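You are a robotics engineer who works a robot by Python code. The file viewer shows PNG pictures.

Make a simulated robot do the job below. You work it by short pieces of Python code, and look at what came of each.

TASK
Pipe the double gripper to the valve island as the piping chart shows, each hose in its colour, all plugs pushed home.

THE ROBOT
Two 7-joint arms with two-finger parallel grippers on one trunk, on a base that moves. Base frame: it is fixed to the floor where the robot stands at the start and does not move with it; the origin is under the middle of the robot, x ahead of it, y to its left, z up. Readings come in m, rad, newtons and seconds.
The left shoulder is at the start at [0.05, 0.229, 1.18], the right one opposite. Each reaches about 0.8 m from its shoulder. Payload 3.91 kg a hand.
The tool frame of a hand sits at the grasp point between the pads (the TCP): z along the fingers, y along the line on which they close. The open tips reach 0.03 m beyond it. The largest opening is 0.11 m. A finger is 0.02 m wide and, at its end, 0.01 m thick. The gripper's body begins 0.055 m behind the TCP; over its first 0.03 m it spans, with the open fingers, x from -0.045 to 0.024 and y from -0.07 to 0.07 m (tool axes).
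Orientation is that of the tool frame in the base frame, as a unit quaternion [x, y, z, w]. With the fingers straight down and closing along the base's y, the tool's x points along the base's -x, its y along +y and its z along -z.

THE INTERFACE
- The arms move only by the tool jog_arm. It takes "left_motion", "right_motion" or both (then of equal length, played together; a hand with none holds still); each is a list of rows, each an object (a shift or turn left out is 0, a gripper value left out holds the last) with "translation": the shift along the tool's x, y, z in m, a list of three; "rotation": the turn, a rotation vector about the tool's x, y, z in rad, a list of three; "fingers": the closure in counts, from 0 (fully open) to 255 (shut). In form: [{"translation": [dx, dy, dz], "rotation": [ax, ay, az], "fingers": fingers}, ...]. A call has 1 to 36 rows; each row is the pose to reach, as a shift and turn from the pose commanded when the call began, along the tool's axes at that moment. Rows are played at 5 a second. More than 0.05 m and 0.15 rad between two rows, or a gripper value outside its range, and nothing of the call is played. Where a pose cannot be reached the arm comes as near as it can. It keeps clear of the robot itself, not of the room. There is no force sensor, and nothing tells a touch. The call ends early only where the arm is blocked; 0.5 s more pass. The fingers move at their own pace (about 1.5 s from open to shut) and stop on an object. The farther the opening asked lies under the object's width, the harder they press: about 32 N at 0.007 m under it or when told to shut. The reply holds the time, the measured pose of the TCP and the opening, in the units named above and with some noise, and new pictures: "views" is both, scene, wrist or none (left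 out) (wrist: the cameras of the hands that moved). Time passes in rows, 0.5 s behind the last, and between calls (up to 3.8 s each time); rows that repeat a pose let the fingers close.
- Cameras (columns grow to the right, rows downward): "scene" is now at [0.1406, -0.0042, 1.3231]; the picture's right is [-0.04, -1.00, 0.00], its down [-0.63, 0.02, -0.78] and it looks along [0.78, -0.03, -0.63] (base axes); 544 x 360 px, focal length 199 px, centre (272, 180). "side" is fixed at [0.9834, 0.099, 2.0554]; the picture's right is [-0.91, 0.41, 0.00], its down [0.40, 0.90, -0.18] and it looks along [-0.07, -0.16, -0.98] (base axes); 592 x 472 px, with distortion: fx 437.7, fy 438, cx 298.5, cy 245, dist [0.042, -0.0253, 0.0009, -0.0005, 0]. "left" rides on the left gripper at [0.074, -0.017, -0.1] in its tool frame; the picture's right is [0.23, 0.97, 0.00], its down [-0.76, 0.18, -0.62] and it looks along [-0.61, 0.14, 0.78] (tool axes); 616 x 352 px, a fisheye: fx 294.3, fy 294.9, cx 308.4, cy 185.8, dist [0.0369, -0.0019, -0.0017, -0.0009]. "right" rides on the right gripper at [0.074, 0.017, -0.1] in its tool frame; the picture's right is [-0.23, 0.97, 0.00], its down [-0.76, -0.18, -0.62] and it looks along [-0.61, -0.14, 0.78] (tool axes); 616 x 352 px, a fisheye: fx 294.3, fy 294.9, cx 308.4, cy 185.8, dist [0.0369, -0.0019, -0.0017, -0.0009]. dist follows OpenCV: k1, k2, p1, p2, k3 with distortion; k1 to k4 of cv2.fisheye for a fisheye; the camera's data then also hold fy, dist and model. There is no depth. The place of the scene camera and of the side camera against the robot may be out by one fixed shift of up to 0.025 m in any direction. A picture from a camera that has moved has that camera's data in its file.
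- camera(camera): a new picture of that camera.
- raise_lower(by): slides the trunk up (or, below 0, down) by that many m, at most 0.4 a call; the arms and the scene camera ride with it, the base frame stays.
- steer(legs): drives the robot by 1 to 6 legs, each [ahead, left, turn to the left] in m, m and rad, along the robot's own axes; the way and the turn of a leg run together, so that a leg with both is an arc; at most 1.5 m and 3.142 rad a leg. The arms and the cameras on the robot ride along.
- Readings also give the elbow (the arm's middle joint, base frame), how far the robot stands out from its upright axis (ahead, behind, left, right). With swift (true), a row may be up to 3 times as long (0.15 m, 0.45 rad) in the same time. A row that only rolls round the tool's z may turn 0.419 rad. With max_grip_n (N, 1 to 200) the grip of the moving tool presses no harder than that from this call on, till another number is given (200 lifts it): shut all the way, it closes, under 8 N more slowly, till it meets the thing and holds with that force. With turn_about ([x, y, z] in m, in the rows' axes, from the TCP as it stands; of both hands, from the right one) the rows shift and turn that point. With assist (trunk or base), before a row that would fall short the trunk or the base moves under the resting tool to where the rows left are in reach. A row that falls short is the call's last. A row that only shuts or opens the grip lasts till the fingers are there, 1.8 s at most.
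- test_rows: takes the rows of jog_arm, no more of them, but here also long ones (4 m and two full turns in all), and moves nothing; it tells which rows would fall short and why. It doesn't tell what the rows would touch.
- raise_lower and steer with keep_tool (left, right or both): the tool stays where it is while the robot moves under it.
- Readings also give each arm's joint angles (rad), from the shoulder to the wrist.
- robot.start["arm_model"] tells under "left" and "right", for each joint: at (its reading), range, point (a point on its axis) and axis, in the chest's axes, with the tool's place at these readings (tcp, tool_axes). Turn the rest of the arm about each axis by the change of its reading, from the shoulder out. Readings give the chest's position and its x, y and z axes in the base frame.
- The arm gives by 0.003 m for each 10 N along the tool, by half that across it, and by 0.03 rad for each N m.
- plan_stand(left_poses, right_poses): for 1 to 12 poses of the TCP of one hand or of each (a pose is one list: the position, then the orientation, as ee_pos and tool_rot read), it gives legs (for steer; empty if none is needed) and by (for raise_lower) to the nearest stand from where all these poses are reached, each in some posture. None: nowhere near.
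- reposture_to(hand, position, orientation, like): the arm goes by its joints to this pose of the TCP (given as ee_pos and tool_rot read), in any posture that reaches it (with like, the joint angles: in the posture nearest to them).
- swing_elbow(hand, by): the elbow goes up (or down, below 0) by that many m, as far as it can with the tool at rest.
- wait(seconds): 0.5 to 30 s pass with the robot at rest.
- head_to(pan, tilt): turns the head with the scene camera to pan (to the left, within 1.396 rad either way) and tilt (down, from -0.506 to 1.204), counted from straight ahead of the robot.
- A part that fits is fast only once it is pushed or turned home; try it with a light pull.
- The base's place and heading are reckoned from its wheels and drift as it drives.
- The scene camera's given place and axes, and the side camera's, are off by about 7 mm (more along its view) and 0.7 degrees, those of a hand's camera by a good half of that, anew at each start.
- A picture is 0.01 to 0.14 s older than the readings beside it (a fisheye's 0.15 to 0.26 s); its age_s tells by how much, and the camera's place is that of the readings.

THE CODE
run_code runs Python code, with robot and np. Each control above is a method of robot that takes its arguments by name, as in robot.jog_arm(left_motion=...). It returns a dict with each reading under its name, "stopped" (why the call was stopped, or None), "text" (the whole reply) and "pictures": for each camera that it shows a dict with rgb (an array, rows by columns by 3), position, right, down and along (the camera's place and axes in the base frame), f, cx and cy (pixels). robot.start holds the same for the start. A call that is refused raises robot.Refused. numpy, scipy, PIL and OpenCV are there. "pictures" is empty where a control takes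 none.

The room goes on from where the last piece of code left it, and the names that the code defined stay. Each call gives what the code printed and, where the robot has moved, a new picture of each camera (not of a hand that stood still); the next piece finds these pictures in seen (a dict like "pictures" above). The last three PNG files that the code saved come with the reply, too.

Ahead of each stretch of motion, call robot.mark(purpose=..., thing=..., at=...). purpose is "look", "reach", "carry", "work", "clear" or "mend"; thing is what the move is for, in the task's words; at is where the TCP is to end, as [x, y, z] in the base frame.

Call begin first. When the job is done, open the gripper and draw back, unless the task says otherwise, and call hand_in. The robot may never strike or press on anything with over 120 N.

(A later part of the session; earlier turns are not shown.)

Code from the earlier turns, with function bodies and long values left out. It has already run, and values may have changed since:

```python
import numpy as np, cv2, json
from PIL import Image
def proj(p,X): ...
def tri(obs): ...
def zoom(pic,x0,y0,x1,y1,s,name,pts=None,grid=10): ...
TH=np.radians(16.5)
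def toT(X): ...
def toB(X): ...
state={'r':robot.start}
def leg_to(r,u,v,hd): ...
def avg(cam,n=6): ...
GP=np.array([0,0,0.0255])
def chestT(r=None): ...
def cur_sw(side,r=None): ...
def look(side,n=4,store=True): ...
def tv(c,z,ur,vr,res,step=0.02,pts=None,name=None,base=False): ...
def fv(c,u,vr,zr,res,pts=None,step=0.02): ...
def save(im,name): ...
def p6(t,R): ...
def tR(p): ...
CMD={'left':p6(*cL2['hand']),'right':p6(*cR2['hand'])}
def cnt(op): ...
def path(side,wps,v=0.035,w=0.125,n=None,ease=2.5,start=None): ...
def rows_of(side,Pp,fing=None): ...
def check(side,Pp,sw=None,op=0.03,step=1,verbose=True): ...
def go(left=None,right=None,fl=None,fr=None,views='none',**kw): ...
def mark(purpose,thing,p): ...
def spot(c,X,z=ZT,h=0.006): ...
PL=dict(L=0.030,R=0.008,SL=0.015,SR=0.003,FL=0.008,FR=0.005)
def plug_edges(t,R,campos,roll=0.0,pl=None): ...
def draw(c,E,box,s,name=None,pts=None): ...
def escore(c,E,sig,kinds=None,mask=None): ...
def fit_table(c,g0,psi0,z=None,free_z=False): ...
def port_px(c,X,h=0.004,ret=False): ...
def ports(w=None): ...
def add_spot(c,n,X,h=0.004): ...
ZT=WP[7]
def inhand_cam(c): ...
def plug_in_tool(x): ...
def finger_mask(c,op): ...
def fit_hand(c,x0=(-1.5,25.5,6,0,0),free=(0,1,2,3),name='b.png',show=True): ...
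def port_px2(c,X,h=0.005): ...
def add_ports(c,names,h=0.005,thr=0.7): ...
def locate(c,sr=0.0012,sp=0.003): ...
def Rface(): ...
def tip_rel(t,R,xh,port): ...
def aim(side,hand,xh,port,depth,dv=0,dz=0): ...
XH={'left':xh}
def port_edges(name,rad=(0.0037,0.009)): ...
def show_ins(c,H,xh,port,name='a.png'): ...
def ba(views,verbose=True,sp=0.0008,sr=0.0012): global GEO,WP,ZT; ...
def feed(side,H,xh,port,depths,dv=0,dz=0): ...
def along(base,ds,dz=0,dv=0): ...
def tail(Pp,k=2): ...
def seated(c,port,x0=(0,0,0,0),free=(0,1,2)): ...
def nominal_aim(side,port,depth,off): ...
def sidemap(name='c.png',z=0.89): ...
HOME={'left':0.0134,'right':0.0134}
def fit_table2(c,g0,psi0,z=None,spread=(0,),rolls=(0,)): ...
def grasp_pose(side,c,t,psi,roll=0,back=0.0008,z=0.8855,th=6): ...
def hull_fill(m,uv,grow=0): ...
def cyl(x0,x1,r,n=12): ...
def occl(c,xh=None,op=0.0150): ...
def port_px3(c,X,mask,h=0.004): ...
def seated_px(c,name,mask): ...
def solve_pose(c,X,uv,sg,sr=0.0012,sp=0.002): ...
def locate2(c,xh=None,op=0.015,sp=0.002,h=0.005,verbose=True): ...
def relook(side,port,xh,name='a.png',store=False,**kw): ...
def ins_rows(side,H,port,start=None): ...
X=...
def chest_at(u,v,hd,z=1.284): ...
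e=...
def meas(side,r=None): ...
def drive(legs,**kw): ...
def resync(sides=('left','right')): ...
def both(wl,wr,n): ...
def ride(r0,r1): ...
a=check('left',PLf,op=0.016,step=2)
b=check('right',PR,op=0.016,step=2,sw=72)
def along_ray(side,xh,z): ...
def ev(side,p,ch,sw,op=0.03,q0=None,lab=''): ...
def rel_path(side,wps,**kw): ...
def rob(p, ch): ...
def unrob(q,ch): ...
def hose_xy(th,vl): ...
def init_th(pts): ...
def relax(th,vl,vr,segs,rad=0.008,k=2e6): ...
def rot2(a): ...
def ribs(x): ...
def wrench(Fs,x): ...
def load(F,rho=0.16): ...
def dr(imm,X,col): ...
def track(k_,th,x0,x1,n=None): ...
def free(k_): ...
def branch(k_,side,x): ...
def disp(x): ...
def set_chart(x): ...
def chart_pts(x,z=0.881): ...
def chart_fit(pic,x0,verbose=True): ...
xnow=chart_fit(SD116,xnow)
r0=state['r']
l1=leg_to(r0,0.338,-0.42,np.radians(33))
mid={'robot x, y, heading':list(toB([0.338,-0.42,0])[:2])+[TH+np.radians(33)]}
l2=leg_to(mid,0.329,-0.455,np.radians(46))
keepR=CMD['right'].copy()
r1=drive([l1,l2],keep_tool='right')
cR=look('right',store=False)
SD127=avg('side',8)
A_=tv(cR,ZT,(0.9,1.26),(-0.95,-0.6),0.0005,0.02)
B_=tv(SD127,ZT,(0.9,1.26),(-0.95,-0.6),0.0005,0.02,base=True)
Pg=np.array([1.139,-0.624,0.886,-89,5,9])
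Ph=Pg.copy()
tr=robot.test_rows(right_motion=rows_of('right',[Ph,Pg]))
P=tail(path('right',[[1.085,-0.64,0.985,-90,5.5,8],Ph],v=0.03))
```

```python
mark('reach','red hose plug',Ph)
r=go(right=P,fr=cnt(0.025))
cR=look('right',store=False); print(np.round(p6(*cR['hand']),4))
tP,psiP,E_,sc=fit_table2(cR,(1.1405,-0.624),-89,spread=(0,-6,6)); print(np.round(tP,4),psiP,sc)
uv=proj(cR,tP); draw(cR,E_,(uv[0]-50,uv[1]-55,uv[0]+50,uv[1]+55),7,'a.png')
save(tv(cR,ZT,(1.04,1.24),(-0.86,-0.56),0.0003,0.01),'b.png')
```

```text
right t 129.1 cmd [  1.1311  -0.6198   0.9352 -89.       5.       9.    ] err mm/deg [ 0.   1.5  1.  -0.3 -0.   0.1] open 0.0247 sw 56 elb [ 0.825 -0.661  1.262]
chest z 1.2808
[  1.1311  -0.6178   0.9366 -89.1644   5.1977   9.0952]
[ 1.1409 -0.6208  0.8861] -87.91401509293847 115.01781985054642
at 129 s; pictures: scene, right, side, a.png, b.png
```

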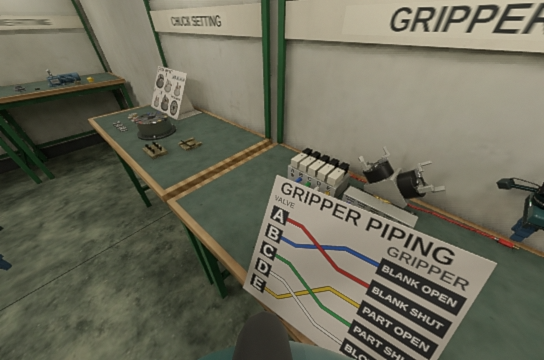

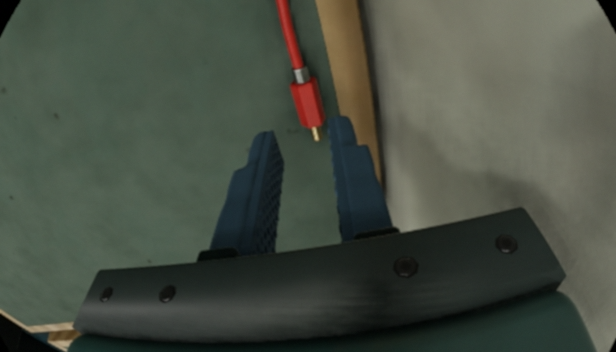

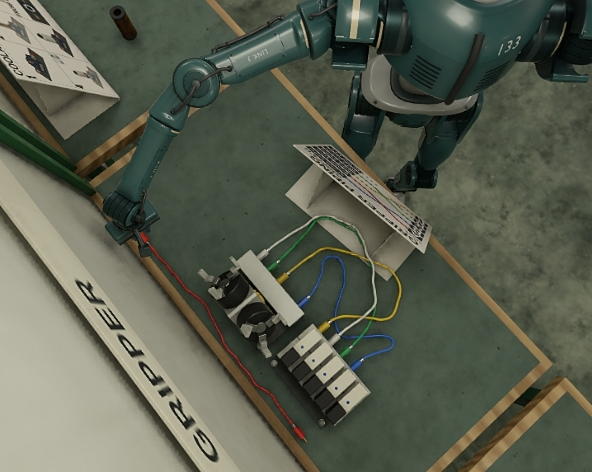

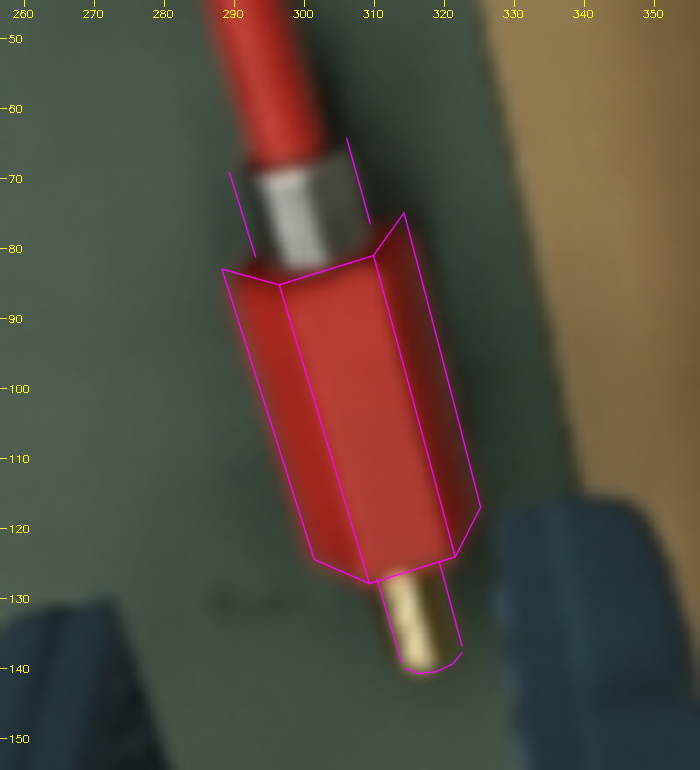

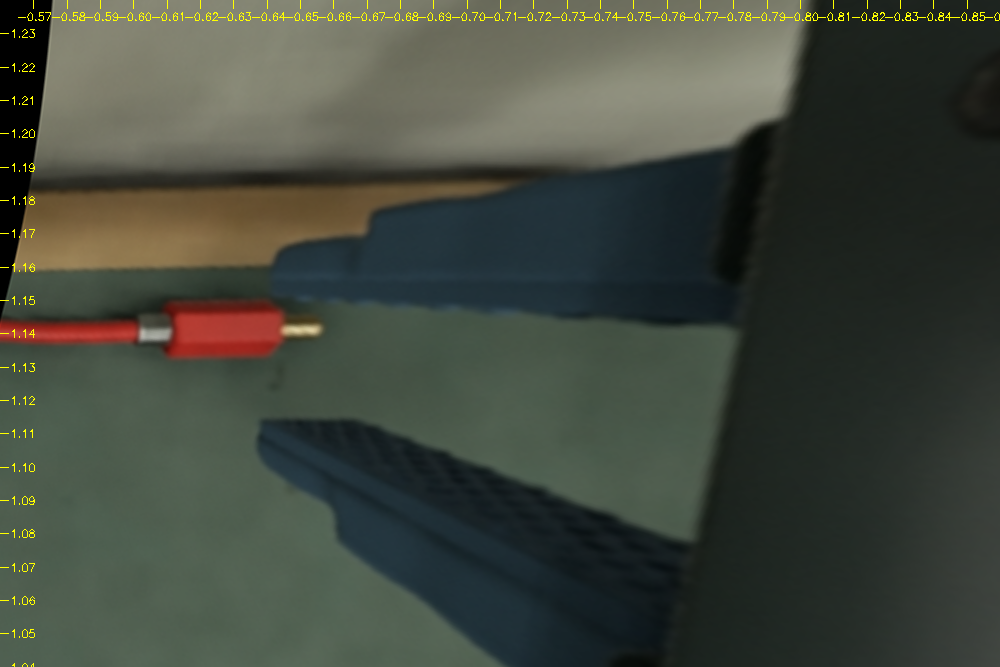

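```python
Pg=grasp_pose('right',cR,tP,psiP,roll=9,z=0.8852,th=5); Pg[0]-=0.001; print(np.round(Pg,4))
Pd=path('right',[Pg],n=5)
up=Pg+[-0.004,-0.004,0.015,0,0,0]; out=Pg+[-0.03,-0.06,0.06,0,0,3]
Pl=tail(path('right',[up,out],start=Pg,v=0.025))
Pall=np.vstack([Pd,[Pg]*2,Pl]); f=[cnt(0.025)]*len(Pd)+[255]*(len(Pall)-len(Pd))
check('right',Pall,op=0.025)
mark('reach','red hose plug',Pg)
r=go(right=Pall,fr=f)
cR=look('right',store=False)
xr=fit_hand(cR,(-1,27.5,5,-0.55,-9),free=(0,),name='a.png')
```

```text
[  1.1399  -0.6219   0.8852 -87.914    5.       9.    ]
right rows 16 sw 56 ikerr 0.0000 body-wall 0.005, fing-wall 0.023, j6-wall 0.023, wrist-wall 0.024 q [ 1.82  1.37 -2.44  0.97 -1.31  0.92 -1.22]
right t 132.7 cmd [  1.1099  -0.6819   0.9452 -87.914    5.      12.    ] err mm/deg [ 0.6  1.  -0.3 -0.2  0.2 -0.2] open 0.0144 sw 62 elb [ 0.797 -0.73   1.273]
chest z 1.2808
in hand [-0.22 27.5   5.   -0.55 -9.  ] score 69.1 tip [-29.11  -0.55  30.03]
at 133 s; pictures: scene, right, side, a.png
```

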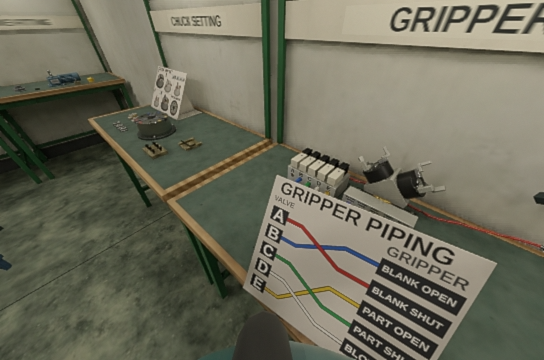

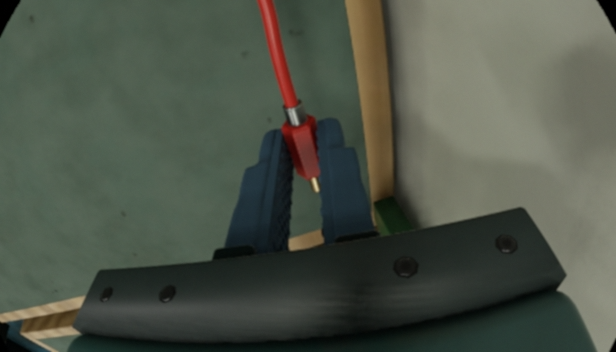

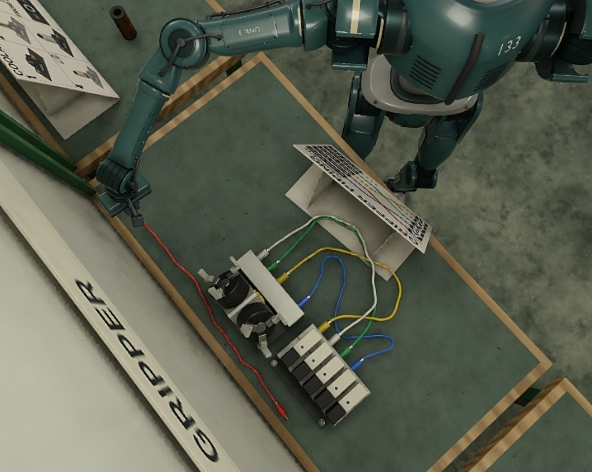

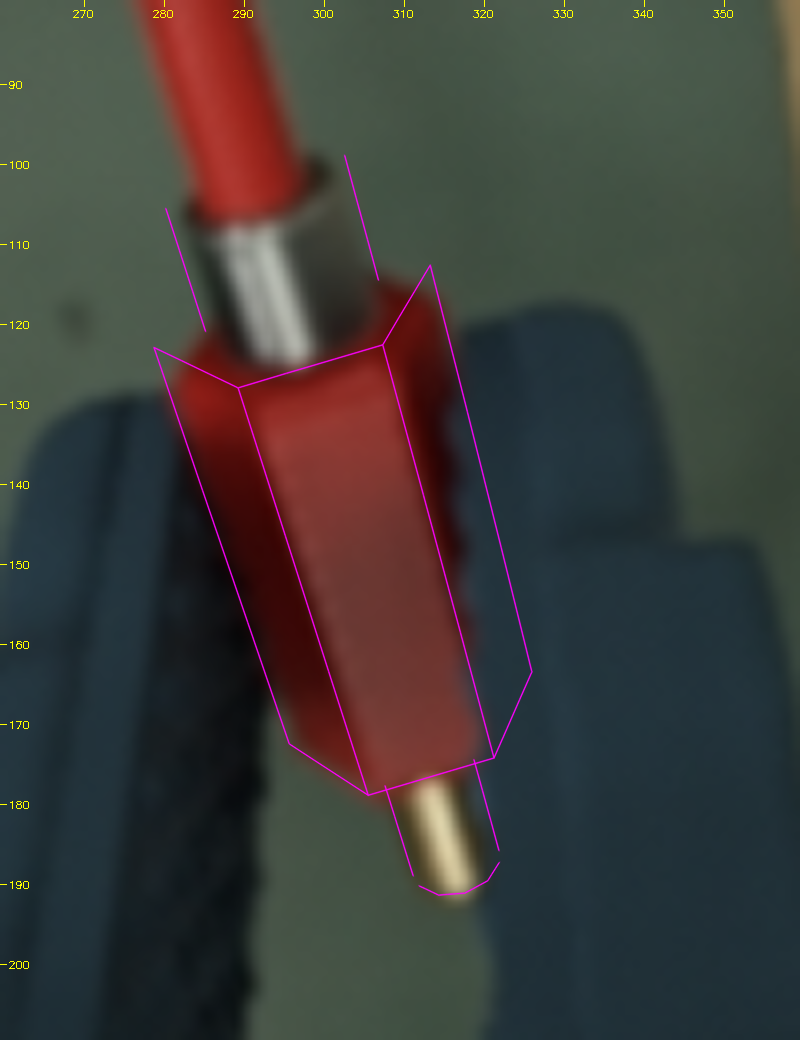

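```python
XH['right']=xr.copy()
PX=path('right',[[1.09,-0.77,1.0,-88,-5,16],[1.08,-0.81,1.15,-85,-25,22],[1.06,-0.79,1.32,-68,-47,16],[1.0,-0.72,1.5,-35,-66,6],[0.90,-0.60,1.66,0,-75,0]],v=0.04,w=0.13)
def walk(side,P,sw,q=None,ch=None,step=3,op=0.016):
    q=state['r'][side+'_joint angles'] if q is None else q; ch=ch or chestT()
    for p in list(P[::step])+[P[-1]]: q=ev(side,p,ch,sw,op=op,q0=q)
    return q
q=walk('right',PX,90)
PY=path('right',[[0.85,-0.3,1.68,35,-75,0],[0.82,0.0,1.65,58,-75,0],[0.79,0.12,1.55,65,-72,0]],start=PX[-1],v=0.04)
q=walk('right',PY,100,q)
print(robot.test_rows(right_motion=rows_of('right',np.vstack([PX[::2],PY[::2],PY[-1:]])))['text'])
```

```text
 [  1.108  -0.689   0.947 -87.929   4.481  12.241] sw 90 e 0.0000 body-wall 0.040, fing-wall 0.058, wrist-wall 0.063 q [ 0.36  1.36 -0.47  0.98 -1.82  1.19 -1.24]
 [  1.091  -0.768   0.997 -88.     -4.476  15.813] sw 90 e 0.0000 body-wall 0.062, fing-wall 0.076, wrist-wall 0.088 q [ 2.27  1.76 -2.33  1.   -1.58  1.17 -1.52]
 [  1.083  -0.806   1.104 -86.33  -19.032  21.132] sw 90 e 0.0000 body-wall 0.072, fing-wall 0.082, wrist-wall 0.102 q [ 1.47  1.78 -1.47  0.81 -1.15  1.32 -1.9 ]
 [  1.074  -0.806   1.219 -80.153 -34.244  20.53 ] sw 90 e 0.0171 body-wall 0.068, fing-wall 0.091, wrist-wall 0.094 q [-0.75  1.72  1.94  0.13 -2.05  1.91 -2.24]
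 [  1.059  -0.789   1.323 -67.557 -47.385  15.853] sw 90 e 0.0803 body-wall 0.053, j6-wall 0.058, wrist-wall 0.065 q [ 0.04  1.91 -0.42  0.33 -0.26  2.01 -2.2 ]
 [  1.034  -0.761   1.416 -52.076 -58.074  10.724] sw 90 e 0.1509 j6-wall 0.008, wrist-wall 0.021, fore-wall 0.021 q [ 0.23  2.07 -0.6   0.67 -0.03  2.01 -2.08]
 [  0.998  -0.718   1.504 -34.13  -66.312   5.809] sw 90 e 0.2129 j6-wall 0.039, wrist-wall 0.050, fore-wall 0.052 q [ 0.39  1.97 -0.2   0.92  0.    2.01 -1.57]
 [  0.95   -0.66    1.591 -15.857 -72.026   2.236] sw 90 e 0.2066 fore-wall 0.099, j6-wall 0.106, wrist-wall 0.118 q [-1.15  1.88  2.29  0.92  0.12  2.01 -0.45]
 [  0.904  -0.604   1.655  -1.107 -74.871   0.125] sw 90 e 0.1683 fore-wall 0.151, upper-chart 0.164, j6-wall 0.168 q [-1.15  2.19  2.57  0.81  0.23  2.01 -0.11]
 [  0.9   -0.6    1.66   0.   -75.     0.  ] sw 90 e 0.1658 fore-wall 0.155, upper-chart 0.163, j6-wall 0.173 q [-1.15  2.21  2.57  0.81  0.24  2.01 -0.1 ]
 [  0.899  -0.593   1.661   0.972 -75.      0.   ] sw 100 e 0.1648 fore-wall 0.157, upper-chart 0.163, j6-wall 0.174 q [-1.15  2.22  2.57  0.81  0.24  2.01 -0.11]
 [  0.881  -0.5     1.672  13.101 -75.      0.   ] sw 100 e 0.1607 upper-chart 0.158, fore-wall 0.179, j6-wall 0.193 q [-1.15  2.44  2.57  0.76  0.25  2.01 -0.16]
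 [  0.863  -0.392   1.679  25.753 -75.      0.   ] sw 100 e 0.1798 upper-chart 0.157, fore-wall 0.205, j6-wall 0.214 q [-1.15  2.57  2.35  0.77  0.39  2.01 -0.35]
 [  0.848  -0.282   1.68   36.665 -75.      0.   ] sw 100 e 0.2280 upper-chart 0.154, fore-chart 0.221, fore-wall 0.226 q [-1.15  2.57  2.01  0.89  0.54  2.01 -0.63]
 [  0.838  -0.17    1.674  45.953 -75.      0.   ] sw 100 e 0.2992 upper-chart 0.152, fore-chart 0.218, fore-wall 0.244 q [-1.15  2.57  1.8   0.99  0.6   2.01 -0.85]
 [  0.828  -0.058   1.661  54.111 -75.      0.   ] sw 100 e 0.3823 upper-chart 0.151, fore-chart 0.215, fore-wall 0.260 q [-1.15  2.57  1.66  1.06  0.59  2.01 -1.02]
 [  0.811   0.047   1.626  60.935 -74.428   0.   ] sw 100 e 0.4613 upper-chart 0.150, fore-chart 0.214, j6-wall 0.274 q [-1.15  2.57  1.55  1.12  0.47  2.01 -1.25]
 [  0.792   0.115   1.556  64.757 -72.182   0.   ] sw 100 e 0.5015 upper-chart 0.149, fore-chart 0.213, j6-wall 0.274 q [-1.15  2.57  1.5   1.16  0.14  2.01 -1.61]
 [  0.79   0.12   1.55  65.   -72.     0.  ] sw 100 e 0.5041 upper-chart 0.149, fore-chart 0.213, j6-wall 0.274 q [-1.15  2.57  1.49  1.16  0.11  2.01 -1.64]
right hand would fall short: row 6, 7, 8, 9, 10, 11, 12, 13, 14, 15, 16, 17, 18, 19, 20, 21, 22, 23, 24, 25, 26 (row 6: the arm is stretched; short by 0.065 m and 0.227 rad; no clear posture reaches the last pose from here; with assist the robot looks for a place from which the rows are in reach)
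at 133 s; pictures: scene, side
```

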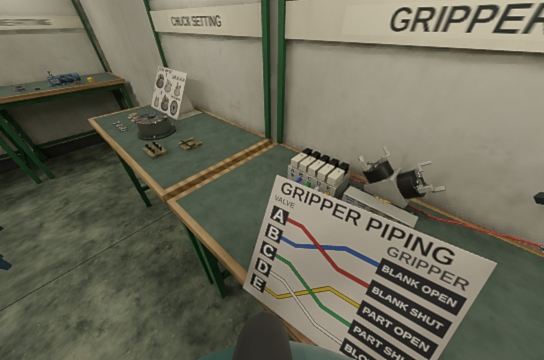

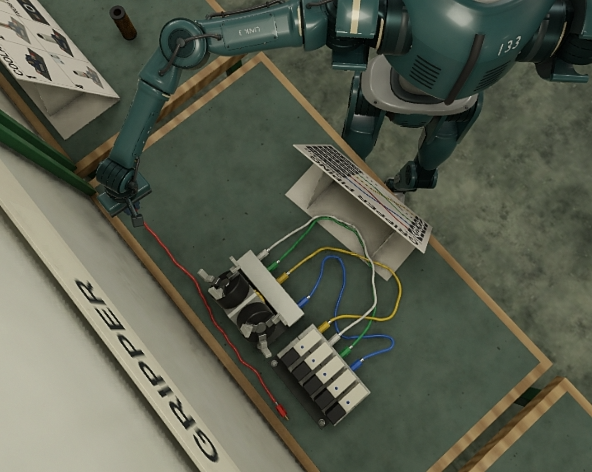

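```python
PX=path('right',[[1.09,-0.77,1.0,-88,14,16],[1.08,-0.81,1.15,-85,30,22],[1.06,-0.79,1.32,-68,48,16],[1.0,-0.72,1.5,-35,66,6],[0.90,-0.60,1.66,0,75,0]],v=0.04,w=0.13)
print(len(PX)); q=walk('right',PX,90)
PY=path('right',[[0.85,-0.3,1.68,35,75,0],[0.82,0.0,1.65,58,78,0],[0.79,0.10,1.55,65,78,0]],start=PX[-1],v=0.04)
print(len(PY)); q=walk('right',PY,100,q)
print(robot.test_rows(right_motion=rows_of('right',np.vstack([PX[::2],PY[::2],PY[-1:]])))['text'])
for sw in(60,75,90): ev('right',[0.905,-0.25,0.92,1,5,0],chestT(),sw,q0=q)
```

```text
24
 [  1.108  -0.689   0.948 -87.93    5.552  12.264] sw 90 e 0.0000 body-wall 0.040, fing-wall 0.058, wrist-wall 0.063 q [ 0.37  1.36 -0.49  0.98 -1.84  1.2  -1.22]
 [  1.089  -0.773   1.005 -87.992  14.651  16.278] sw 90 e 0.0000 body-wall 0.065, fing-wall 0.077, wrist-wall 0.091 q [ 2.35  1.74 -2.42  1.19 -1.99  1.27 -1.18]
 [  1.082  -0.808   1.12  -85.914  26.86   21.595] sw 90 e 0.0000 body-wall 0.079, fing-wall 0.084, cam-wall 0.104 q [ 1.44  1.78 -1.42  1.37 -2.12  1.43 -1.12]
 [  1.072  -0.803   1.238 -78.178  39.422  19.776] sw 90 e 0.0000 body-wall 0.093, fing-wall 0.095, cam-wall 0.122 q [ 0.82  1.84 -0.68  1.43 -2.17  1.64 -1.24]
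 [  1.053  -0.782   1.354 -63.006  51.626  14.323] sw 90 e 0.0000 fing-wall 0.114, body-wall 0.122, wrist-wall 0.156 q [ 0.57  1.96 -0.29  1.51 -2.19  1.74 -1.52]
 [  1.018  -0.741   1.459 -43.355  62.601   8.118] sw 90 e 0.0000 fing-wall 0.150, body-wall 0.182, upper-chart 0.200 q [ 0.58  2.11 -0.13  1.66 -2.14  1.71 -1.82]
 [  0.972  -0.687   1.556 -23.544  69.817   3.61 ] sw 90 e 0.0000 upper-chart 0.200, fing-wall 0.211, body-wall 0.277 q [ 0.61  2.29  0.04  1.69 -1.93  1.56 -2.1 ]
 [ 0.916 -0.62   1.64  -4.848 74.372  0.545] sw 90 e 0.0000 upper-chart 0.200, fing-wall 0.297, body-wall 0.377 q [ 0.58  2.46  0.2   1.59 -1.61  1.41 -2.35]
 [ 0.9  -0.6   1.66  0.   75.    0.  ] sw 90 e 0.0000 upper-chart 0.200, fing-wall 0.322, body-wall 0.403 q [ 0.56  2.51  0.25  1.54 -1.52  1.38 -2.41]
21
 [ 0.898 -0.592  1.661  1.098 75.     0.   ] sw 100 e 0.0000 upper-chart 0.200, fing-wall 0.324, body-wall 0.404 q [ 0.5   2.39  0.44  1.54 -1.64  1.51 -2.41]
 [ 0.879 -0.486  1.673 14.772 75.     0.   ] sw 100 e 0.0000 upper-chart 0.200, fing-wall 0.343, fore-chart 0.393 q [ 0.13  2.3   0.96  1.5  -1.71  1.61 -2.4 ]
 [ 0.859 -0.364  1.679 28.702 75.     0.   ] sw 100 e 0.0000 upper-chart 0.200, fore-chart 0.347, fing-wall 0.360 q [-0.38  2.38  1.57  1.42 -1.87  1.67 -2.41]
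 [ 0.844 -0.242  1.679 40.029 75.27   0.   ] sw 100 e 0.0014 upper-chart 0.197, fore-chart 0.324, fing-wall 0.370 q [-0.61  2.57  1.76  1.26 -1.94  1.54 -2.43]
 [ 0.834 -0.122  1.67  49.31  76.789  0.   ] sw 100 e 0.0496 upper-chart 0.195, fore-chart 0.313, fing-wall 0.373 q [-0.66  2.57  1.58  1.33 -1.85  1.16 -2.36]
 [ 0.821 -0.004  1.651 57.733 77.998  0.   ] sw 100 e 0.1090 upper-chart 0.186, fore-chart 0.285, upper-wall 0.359 q [-0.81  2.57  1.58  1.38 -1.9   0.88 -2.34]
 [ 0.797  0.083  1.576 63.829 78.     0.   ] sw 100 e 0.1412 upper-chart 0.171, fore-chart 0.251, upper-gripper 0.334 q [-0.98  2.57  1.58  1.47 -2.04  0.71 -2.25]
 [ 0.79  0.1   1.55 65.   78.    0.  ] sw 100 e 0.1467 upper-chart 0.166, fore-chart 0.242, upper-gripper 0.321 q [-1.02  2.57  1.57  1.5  -2.09  0.68 -2.21]
right hand would fall short: row 18, 19, 20, 21, 22, 23, 24 (row 18: joint 2 at its end (1 is at the shoulder); short by 0.04 m and 0.052 rad; another posture of the arm reaches the last pose; with assist the robot looks for a place from which the rows are in reach)
 [ 0.905 -0.25   0.92   1.     5.     0.   ] sw 60 e 0.0468 fing-gripper 0.024, body-valve 0.042, body-gripper 0.046 q [-1.15  2.57  0.46  1.56 -1.18  0.7  -1.69]
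 [ 0.905 -0.25   0.92   1.     5.     0.   ] sw 75 e 0.0468 fing-gripper 0.024, body-valve 0.042, body-gripper 0.046 q [-1.15  2.57  0.46  1.56 -1.19  0.7  -1.69]
 [ 0.905 -0.25   0.92   1.     5.     0.   ] sw 90 e 0.0468 fing-gripper 0.024, body-valve 0.042, body-gripper 0.046 q [-1.15  2.57  0.46  1.56 -1.19  0.7  -1.69]
at 133 s; pictures: scene, side
```

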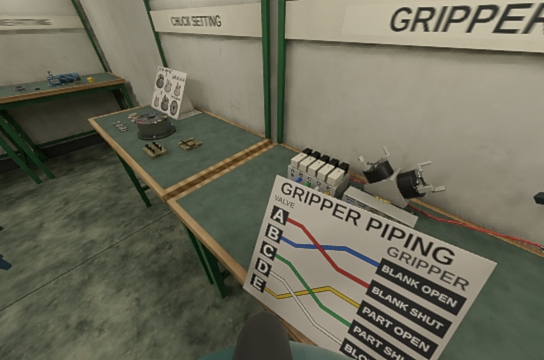

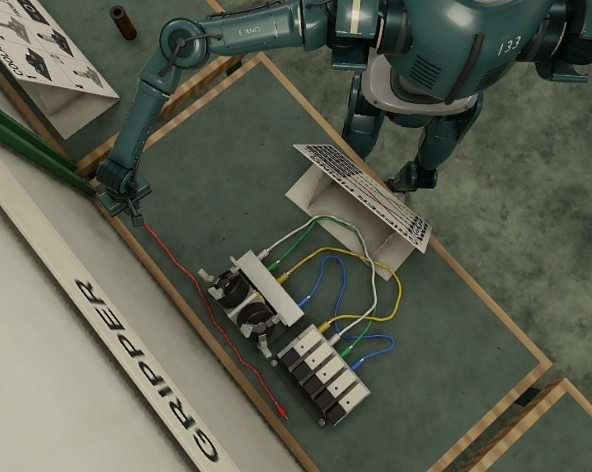

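```python
print(state['r']['right_joint angles'])
WX=[[1.105,-0.705,1.03,-87,14,20],[1.105,-0.71,1.18,-80,30,28],[1.10,-0.69,1.34,-58,48,22],[1.07,-0.62,1.5,-25,64,10],[0.97,-0.52,1.64,8,74,0]]
WY=[[0.87,-0.28,1.67,38,75,0],[0.83,-0.02,1.64,58,78,0],[0.80,0.10,1.55,65,78,0]]
WZ=[[0.81,0.05,1.44,62,70,0],[0.84,-0.08,1.28,45,48,0],[0.87,-0.2,1.10,18,20,0],[0.885,-0.25,0.98,2,7,0],[0.90,-0.25,0.92,1,5,0]]
PX=path('right',WX,v=0.04,w=0.13); PY=path('right',WY,start=PX[-1],v=0.04); PZ=path('right',WZ,start=PY[-1],v=0.04)
print(len(PX),len(PY),len(PZ))
print(robot.test_rows(right_motion=rows_of('right',np.vstack([PX[1::2],PY[1::2],PY[-1:],PZ[1::3],PZ[-1:]])))['text'])
q=walk('right',PX,62); q=walk('right',PY,80,q); q=walk('right',PZ,70,q)
```

```text
[1.602, 1.395, -2.129, 0.96, -1.414, 0.983, -1.206]
22 20 21
every row is in reach
 [  1.109  -0.685   0.953 -87.903   5.802  12.829] sw 62 e 0.0000 body-wall 0.040, fing-wall 0.057, wrist-wall 0.063 q [ 1.76  1.42 -2.29  1.01 -1.44  0.97 -1.18]
 [  1.105  -0.706   1.055 -86.432  16.654  21.812] sw 62 e 0.0000 body-wall 0.058, fing-wall 0.062, cam-wall 0.087 q [-0.05  1.8  -0.39  1.34 -1.71  1.04 -0.89]
 [  1.105  -0.71    1.177 -80.232  29.633  27.993] sw 62 e 0.0000 fing-wall 0.062, body-wall 0.070, cam-wall 0.099 q [ 0.09  1.99 -0.39  1.47 -1.83  1.21 -0.83]
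 [  1.102  -0.698   1.297 -65.192  43.261  24.251] sw 62 e 0.0000 fing-wall 0.065, body-wall 0.082, wrist-wall 0.116 q [ 0.08  2.14 -0.23  1.46 -1.83  1.35 -1.11]
 [  1.092  -0.667   1.411 -44.574  55.489  17.243] sw 62 e 0.0000 fing-wall 0.076, body-wall 0.108, wrist-wall 0.146 q [ 0.13  2.29 -0.12  1.47 -1.82  1.35 -1.49]
 [  1.068  -0.617   1.506 -23.725  64.472   9.58 ] sw 62 e 0.0000 fing-wall 0.105, body-wall 0.172, wrist-wall 0.198 q [ 0.21  2.41 -0.04  1.48 -1.74  1.24 -1.85]
 [ 1.014 -0.558  1.594 -3.297 71.228  3.195] sw 62 e 0.0000 fing-wall 0.191, upper-chart 0.200, body-wall 0.273 q [ 0.32  2.54  0.03  1.49 -1.52  1.09 -2.21]
 [ 0.97 -0.52  1.64  8.   74.    0.  ] sw 62 e 0.0001 upper-chart 0.200, fing-wall 0.249, body-wall 0.324 q [ 0.35  2.57  0.15  1.46 -1.39  1.09 -2.41]
 [ 0.97 -0.52  1.64  8.   74.    0.  ] sw 62 e 0.0001 upper-chart 0.200, fing-wall 0.249, body-wall 0.324 q [ 0.35  2.57  0.15  1.46 -1.39  1.09 -2.41]
 [ 0.966 -0.513  1.642  9.015 74.003  0.   ] sw 80 e 0.0000 upper-chart 0.200, fing-wall 0.253, body-wall 0.327 q [ 0.29  2.41  0.39  1.46 -1.57  1.25 -2.4 ]
 [ 0.92  -0.423  1.659 21.718 74.23   0.   ] sw 80 e 0.0000 upper-chart 0.200, fing-wall 0.298, body-wall 0.361 q [ 0.11  2.4   0.72  1.44 -1.54  1.3  -2.41]
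 [ 0.878 -0.312  1.669 34.747 74.805  0.   ] sw 80 e 0.0000 upper-chart 0.200, fing-wall 0.336, fore-chart 0.369 q [-0.22  2.45  1.16  1.36 -1.61  1.34 -2.41]
 [ 0.855 -0.198  1.667 45.205 75.914  0.   ] sw 80 e 0.0062 upper-chart 0.198, fore-chart 0.330, fing-wall 0.353 q [-0.56  2.57  1.53  1.25 -1.78  1.3  -2.43]
 [ 0.84  -0.084  1.653 53.714 77.562  0.   ] sw 80 e 0.0562 upper-chart 0.191, fore-chart 0.301, fing-wall 0.359 q [-0.72  2.57  1.57  1.33 -1.85  1.03 -2.38]
 [ 0.821  0.023  1.62  60.725 78.     0.   ] sw 80 e 0.1117 upper-chart 0.181, fore-chart 0.272, upper-wall 0.351 q [-0.87  2.57  1.57  1.4  -1.93  0.8  -2.33]
 [ 0.802  0.095  1.555 64.751 78.     0.   ] sw 80 e 0.1428 upper-chart 0.167, fore-chart 0.243, upper-gripper 0.324 q [-1.01  2.57  1.57  1.48 -2.07  0.68 -2.24]
 [ 0.8   0.1   1.55 65.   78.    0.  ] sw 80 e 0.1452 upper-chart 0.166, fore-chart 0.241, upper-gripper 0.321 q [-1.02  2.57  1.57  1.48 -2.08  0.67 -2.23]
 [ 0.8    0.097  1.542 64.962 77.592  0.   ] sw 70 e 0.1411 upper-chart 0.165, fore-chart 0.240, upper-gripper 0.319 q [-1.03  2.57  1.57  1.49 -2.09  0.68 -2.23]
 [ 0.809  0.054  1.447 62.306 70.668  0.   ] sw 70 e 0.0905 upper-chart 0.156, fore-chart 0.223, cam-chart 0.257 q [-1.11  2.57  1.57  1.55 -2.12  0.82 -2.17]
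 [ 0.826 -0.02   1.35  54.036 58.633  0.   ] sw 70 e 0.0392 upper-chart 0.150, cam-chart 0.191, fore-chart 0.214 q [-1.15  2.57  1.54  1.63 -2.07  1.1  -2.08]
 [ 0.845 -0.099  1.255 41.647 44.134  0.   ] sw 70 e 0.0051 cam-chart 0.136, upper-chart 0.149, body-chart 0.170 q [-1.15  2.57  1.42  1.67 -1.94  1.31 -1.9 ]
 [ 0.861 -0.165  1.161 27.231 28.81   0.   ] sw 70 e 0.0000 cam-chart 0.088, fing-gripper 0.120, body-chart 0.128 q [-1.12  2.53  1.18  1.68 -1.72  1.31 -1.73]
 [ 0.875 -0.222  1.061 11.621 14.849  0.   ] sw 70 e 0.0003 cam-chart 0.054, body-gripper 0.096, fing-gripper 0.098 q [-1.15  2.5   0.93  1.63 -1.52  1.17 -1.61]
 [ 0.892 -0.25   0.95   1.295  5.718  0.   ] sw 70 e 0.0258 fing-gripper 0.038, body-gripper 0.058, wrist-gripper 0.064 q [-1.15  2.57  0.54  1.57 -1.23  0.79 -1.64]
 [ 0.9  -0.25  0.92  1.    5.    0.  ] sw 70 e 0.0460 fing-gripper 0.029, body-valve 0.045, j6-gripper 0.051 q [-1.15  2.57  0.47  1.58 -1.2   0.7  -1.67]
at 133 s; pictures: scene, side
```

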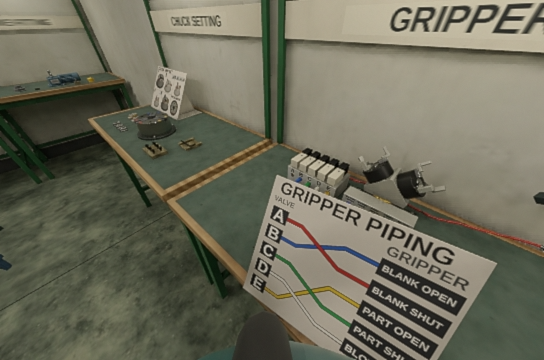

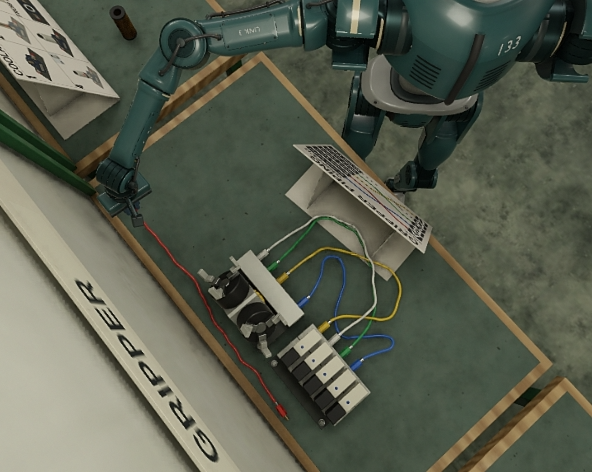

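```python
WX=[[1.108,-0.70,1.03,-87,12,14],[1.11,-0.71,1.18,-83,27,15],[1.105,-0.70,1.33,-72,43,11],[1.085,-0.68,1.43,-58,54,6]]
WX2=[[1.03,-0.64,1.56,-35,66,0],[0.89,-0.56,1.67,5,74,0]]
PX=path('right',WX,v=0.04,w=0.13); PX2=path('right',WX2,start=PX[-1],v=0.04,w=0.13)
PY=path('right',WY,start=PX2[-1],v=0.04)
q=walk('right',PX,62,step=2); q=walk('right',PX2,70,q,step=2)
tr=robot.test_rows(right_motion=rows_of('right',np.vstack([PX[1::2],PX2[1::2],PY[1::2],PY[-1:],PZ[1::3],PZ[-1:]]))); print(tr['text'])
if 'every row' in tr['text']:
    mark('carry','red hose',PX[-1]); r=go(right=PX); print(r['right_joint angles'])
```

```text
[  1.11   -0.684   0.953 -87.873   5.574  12.224] sw 62 e 0.0000 body-wall 0.039, fing-wall 0.057, wrist-wall 0.061 q [ 1.73  1.41 -2.26  0.99 -1.42  0.98 -1.2 ]
 [  1.108  -0.698   1.013 -87.238  10.528  13.759] sw 62 e 0.0008 body-wall 0.043, fing-wall 0.058, wrist-wall 0.067 q [ 2.25  1.48 -2.57  1.11 -1.65  1.16 -1.12]
 [  1.109  -0.706   1.091 -85.819  17.796  14.595] sw 62 e 0.0017 body-wall 0.044, fing-wall 0.058, wrist-wall 0.069 q [ 2.5   1.49 -2.57  1.17 -1.87  1.43 -1.11]
 [  1.11   -0.71    1.169 -83.433  25.824  14.992] sw 62 e 0.0016 body-wall 0.045, fing-wall 0.057, wrist-wall 0.070 q [ 2.62  1.41 -2.57  1.17 -1.98  1.61 -1.16]
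 [  1.109  -0.708   1.247 -79.216  34.022  13.912] sw 62 e 0.0013 body-wall 0.047, fing-wall 0.058, wrist-wall 0.074 q [ 2.67  1.29 -2.57  1.13 -2.02  1.73 -1.26]
 [  1.105  -0.701   1.325 -72.51   42.436  11.187] sw 62 e 0.0010 body-wall 0.054, fing-wall 0.061, wrist-wall 0.083 q [ 2.71  1.15 -2.57  1.08 -2.07  1.8  -1.43]
 [  1.093  -0.687   1.401 -62.749  50.765   7.691] sw 62 e 0.0009 fing-wall 0.073, body-wall 0.075, wrist-wall 0.108 q [ 2.8   1.07 -2.57  1.12 -2.14  1.85 -1.63]
 [  1.085  -0.68    1.43  -58.     54.      6.   ] sw 62 e 0.0009 fing-wall 0.081, body-wall 0.087, wrist-wall 0.123 q [ 2.85  1.04 -2.57  1.16 -2.18  1.86 -1.72]
 [  1.085  -0.68    1.43  -58.     54.      6.   ] sw 62 e 0.0009 fing-wall 0.081, body-wall 0.087, wrist-wall 0.123 q [ 2.85  1.04 -2.57  1.16 -2.18  1.86 -1.72]
 [  1.083  -0.678   1.437 -56.953  54.706   5.593] sw 70 e 0.0005 fing-wall 0.083, body-wall 0.091, wrist-wall 0.126 q [ 2.86  1.04 -2.57  1.17 -2.18  1.86 -1.74]
 [  1.064  -0.663   1.495 -48.126  60.19    2.347] sw 70 e 0.0005 fing-wall 0.103, body-wall 0.134, wrist-wall 0.168 q [ 2.96  0.98 -2.57  1.23 -2.21  1.86 -1.92]
 [  1.031  -0.641   1.559 -35.383  65.881   0.002] sw 70 e 0.0016 fing-wall 0.152, upper-chart 0.200, body-wall 0.203 q [ 2.97  1.02 -2.29  1.33 -2.35  1.91 -2.18]
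 [  0.989  -0.615   1.608 -21.687  69.791   0.   ] sw 70 e 0.0020 upper-chart 0.200, fing-wall 0.213, body-wall 0.279 q [ 2.97  1.03 -2.03  1.43 -2.36  1.93 -2.36]
 [ 0.94  -0.587  1.647 -7.747 72.699  0.   ] sw 70 e 0.0028 upper-chart 0.200, fing-wall 0.279, fore-chart 0.347 q [ 2.97  1.01 -1.82  1.48 -2.26  1.94 -2.49]
 [ 0.896 -0.563  1.668  3.577 73.928  0.   ] sw 70 e 0.0039 upper-chart 0.200, fing-wall 0.329, fore-chart 0.352 q [ 2.97  0.98 -1.67  1.49 -2.14  1.96 -2.54]
 [ 0.89 -0.56  1.67  5.   74.    0.  ] sw 70 e 0.0041 upper-chart 0.200, fing-wall 0.335, fore-chart 0.353 q [ 2.97  0.98 -1.65  1.49 -2.12  1.97 -2.54]
every row is in reach
right t 136.1 cmd [  1.085  -0.68    1.43  -58.     54.      6.   ] err mm/deg [-1.7 -0.7  0.3  0.1  0.1 -0.2] open 0.0143 sw 104 elb [ 0.787 -0.701  1.392]
chest z 1.281
[2.524, 1.164, -1.981, 1.164, -2.519, 2.002, -1.868]
at 136 s; pictures: scene, right, side
```

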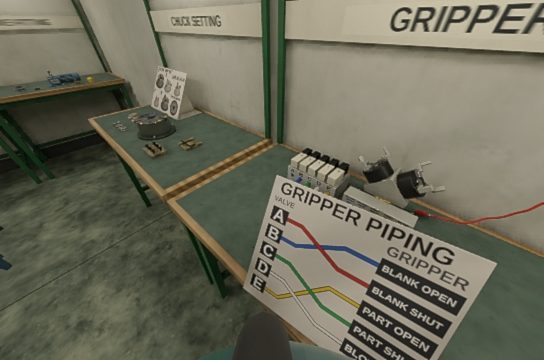

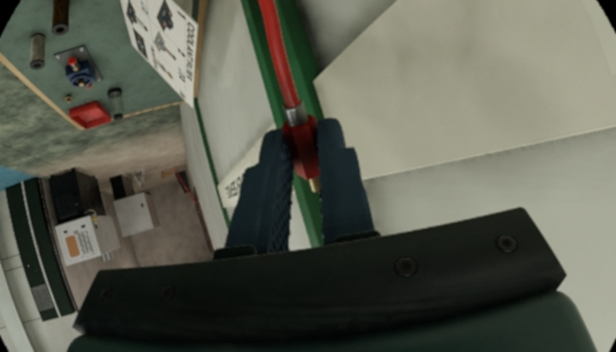

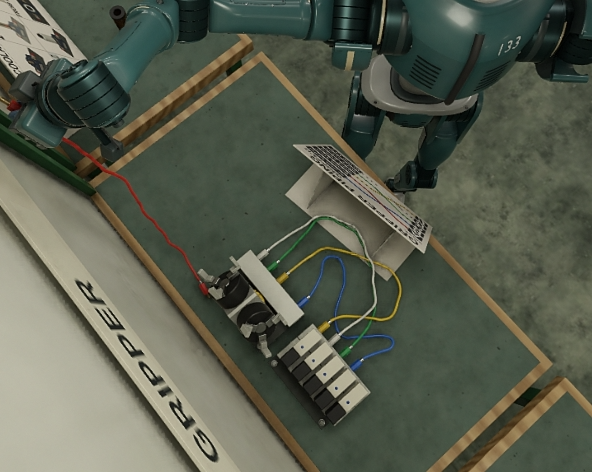

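```python
sdn=avg('side',4); scn=avg('scene',4)
zoom(sdn,40,110,270,340,5,'a.png'); zoom(scn,340,130,544,270,6,'b.png')
```

```text
at 137 s; pictures: a.png, b.png
```

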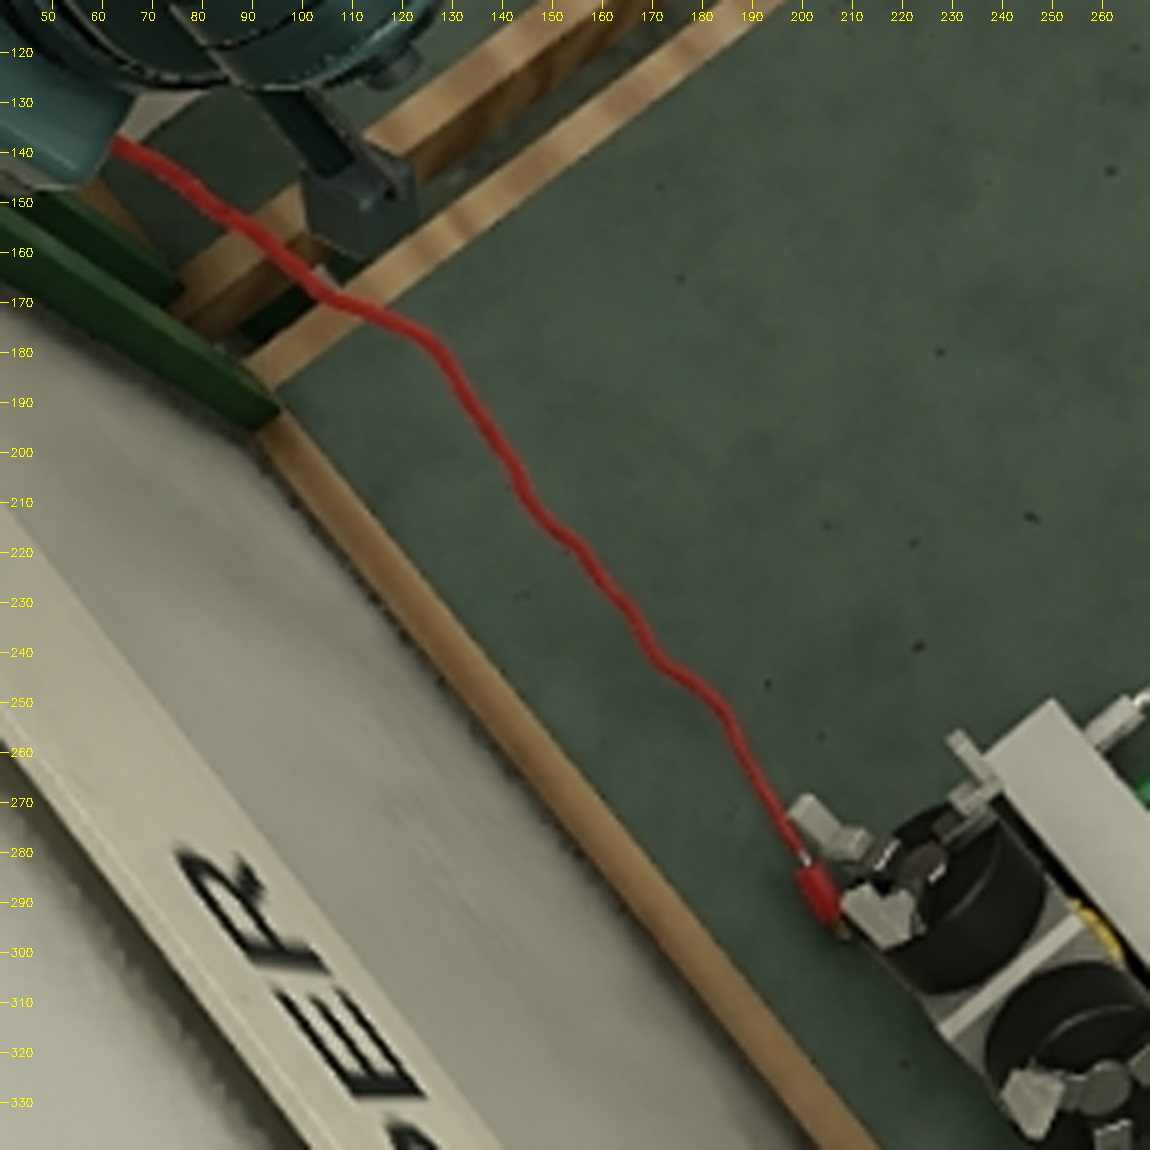

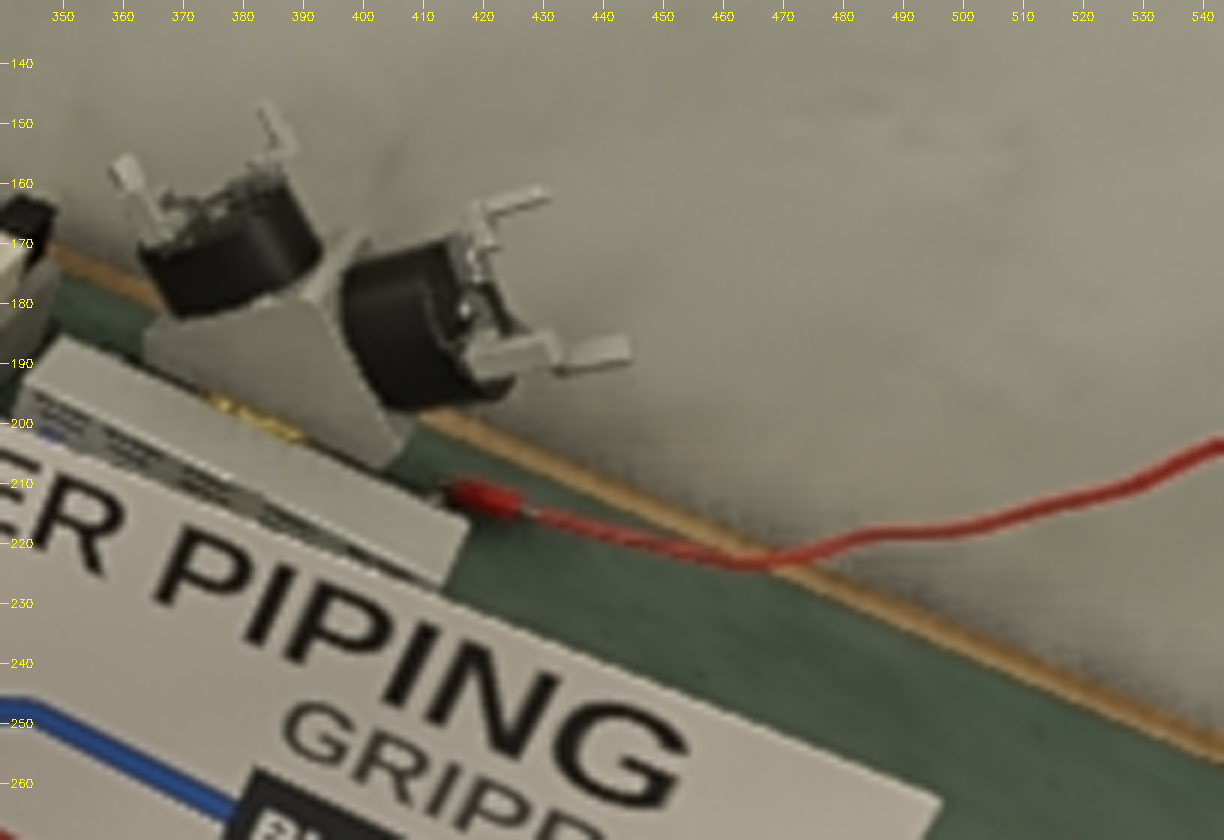

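```python
WX2=[[1.07,-0.69,1.53,-46,66,2],[1.0,-0.67,1.62,-25,76,0],[0.89,-0.58,1.68,8,82,0]]
WY=[[0.865,-0.28,1.69,38,82,0],[0.84,-0.02,1.65,58,84,0],[0.80,0.10,1.55,65,84,0]]
PX2=path('right',WX2,v=0.035,w=0.12); PY=path('right',WY,start=PX2[-1],v=0.04); PZ=path('right',WZ,start=PY[-1],v=0.04)
print(robot.test_rows(right_motion=rows_of('right',PX2))['text'])
tr=robot.test_rows(right_motion=rows_of('right',np.vstack([PX2[1::2],PY[1::2],PY[-1:],PZ[1::3],PZ[-1:]]))); print(tr['text'])
q=walk('right',PX2,110,step=2)
if 'every row' in tr['text']:
    mark('carry','red hose',PX2[-1]); r=go(right=PX2); print(r['right_joint angles'])
```

```text
every row is in reach
every row is in reach
 [  1.085  -0.681   1.437 -57.397  54.845   5.687] sw 110 e 0.0003 fing-wall 0.081, body-wall 0.088, wrist-wall 0.124 q [ 2.49  1.17 -1.9   1.16 -2.58  2.01 -1.91]
 [  1.079  -0.689   1.492 -51.498  61.523   3.312] sw 110 e 0.0000 fing-wall 0.088, body-wall 0.115, wrist-wall 0.149 q [ 2.56  1.14 -1.89  1.17 -2.68  1.97 -2.11]
 [  1.058  -0.688   1.557 -41.163  69.058   1.259] sw 110 e 0.0000 fing-wall 0.125, body-wall 0.168, upper-chart 0.196 q [ 2.82  1.12 -2.07  1.26 -2.63  1.88 -2.27]
 [  1.016  -0.676   1.607 -29.392  74.585   0.114] sw 110 e 0.0004 fing-wall 0.187, upper-chart 0.199, body-wall 0.241 q [ 2.97  1.14 -2.03  1.41 -2.58  1.86 -2.44]
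 [  0.972  -0.655   1.641 -16.715  78.192   0.   ] sw 110 e 0.0010 upper-chart 0.199, fing-wall 0.245, body-wall 0.309 q [ 2.97  1.15 -1.82  1.51 -2.51  1.87 -2.58]
 [ 0.929 -0.62   1.667 -3.806 80.87   0.   ] sw 110 e 0.0017 upper-chart 0.200, fing-wall 0.298, fore-chart 0.338 q [ 2.97  1.12 -1.67  1.56 -2.35  1.88 -2.63]
 [ 0.894 -0.585  1.679  6.682 81.952  0.   ] sw 110 e 0.0024 upper-chart 0.200, fing-wall 0.334, fore-chart 0.343 q [ 2.97  1.08 -1.59  1.58 -2.2   1.88 -2.62]
 [ 0.89 -0.58  1.68  8.   82.    0.  ] sw 110 e 0.0025 upper-chart 0.200, fing-wall 0.337, fore-chart 0.343 q [ 2.97  1.08 -1.58  1.59 -2.18  1.88 -2.62]
right t 139.8 cmd [ 0.89 -0.58  1.68  8.   82.    0.  ] err mm/deg [-0.3  0.9 -1.8 -0.  -0.2 -0.1] open 0.0143 sw 153 elb [ 0.75  -0.719  1.439]
chest z 1.282
[2.843, 1.077, -1.407, 1.595, -2.238, 1.927, -2.651]
at 140 s; pictures: scene, right, side
```

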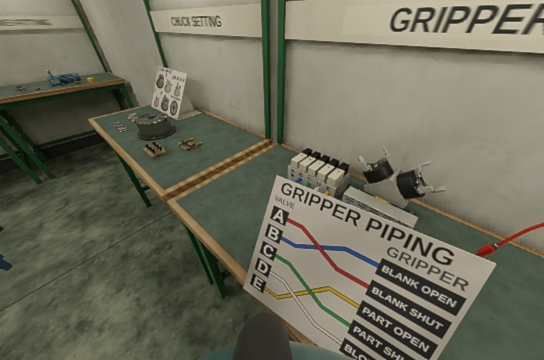

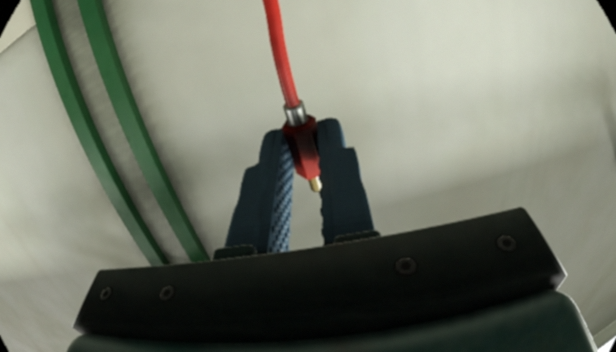

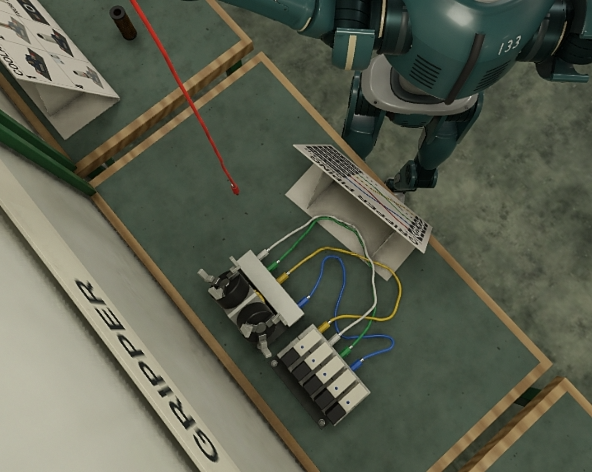

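```python
def red_blob(pic,box):
    im=pic['rgb'].astype(float); x0,y0,x1,y1=box; m=((im[...,0]>1.9*im[...,1])&(im[...,0]>50)).astype(np.float32); mm=np.zeros_like(m); mm[y0:y1,x0:x1]=m[y0:y1,x0:x1]
    d=cv2.GaussianBlur(mm,(0,0),2.2); y,x=np.unravel_index(d.argmax(),d.shape); w=np.maximum(d-0.8*d.max(),0); w[:max(0,y-6)]=0; w[y+7:]=0; w[:,:max(0,x-6)]=0; w[:,x+7:]=0
    Y,X=np.indices(d.shape); return np.array([(w*X).sum(),(w*Y).sum()])/w.sum()
sdn=avg('side',3); scn=avg('scene',3); print(sdn['reading']['t'])
a=red_blob(sdn,(200,140,280,230)); b=red_blob(scn,(455,225,520,275)); X,e=tri([(sdn,a),(scn,b)]); print(a,b,np.round(toT(X),3),e)
zoom(sdn,160,100,330,260,5,'a.png',pts=[a]); zoom(scn,420,190,544,300,6,'b.png',pts=[b])
```

```text
Traceback (most recent call last):
  File "code95", line 5, in <module>
    sdn=avg('side',3); scn=avg('scene',3); print(sdn['reading']['t'])
                                                 ~~~~~~~~~~~~~~^^^^^
KeyError: 't'
at 146 s; pictures: none, as the robot has not moved
```

```python
sdn=avg('side',3); scn=avg('scene',3)
a=red_blob(sdn,(200,140,280,230)); b=red_blob(scn,(455,225,520,275)); X,e=tri([(sdn,a),(scn,b)]); print(a,b,np.round(toT(X),3),e)
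zoom(sdn,160,100,330,260,5,'a.png',pts=[a]); zoom(scn,420,190,544,300,6,'b.png',pts=[b])
```

```text
code95:4: RuntimeWarning: invalid value encountered in divide
  Y,X=np.indices(d.shape); return np.array([(w*X).sum(),(w*Y).sum()])/w.sum()
[227.3598 175.9519] [nan nan] [nan nan nan] [array([nan, nan]), array([nan, nan])]
Traceback (most recent call last):
  File "code96", line 3, in <module>
    zoom(sdn,160,100,330,260,5,'a.png',pts=[a]); zoom(scn,420,190,544,300,6,'b.png',pts=[b])
                                                 ~~~~^^^^^^^^^^^^^^^^^^^^^^^^^^^^^^^^^^^^^^^
  File "code2", line 53, in zoom
    cv2.drawMarker(c,(int((q[0]-x0+.5)*s),int((q[1]-y0+.5)*s)),(255,0,255),cv2.MARKER_CROSS,9,1)
                      ~~~^^^^^^^^^^^^^^^^
ValueError: cannot convert float NaN to integer
at 152 s; pictures: a.png
```

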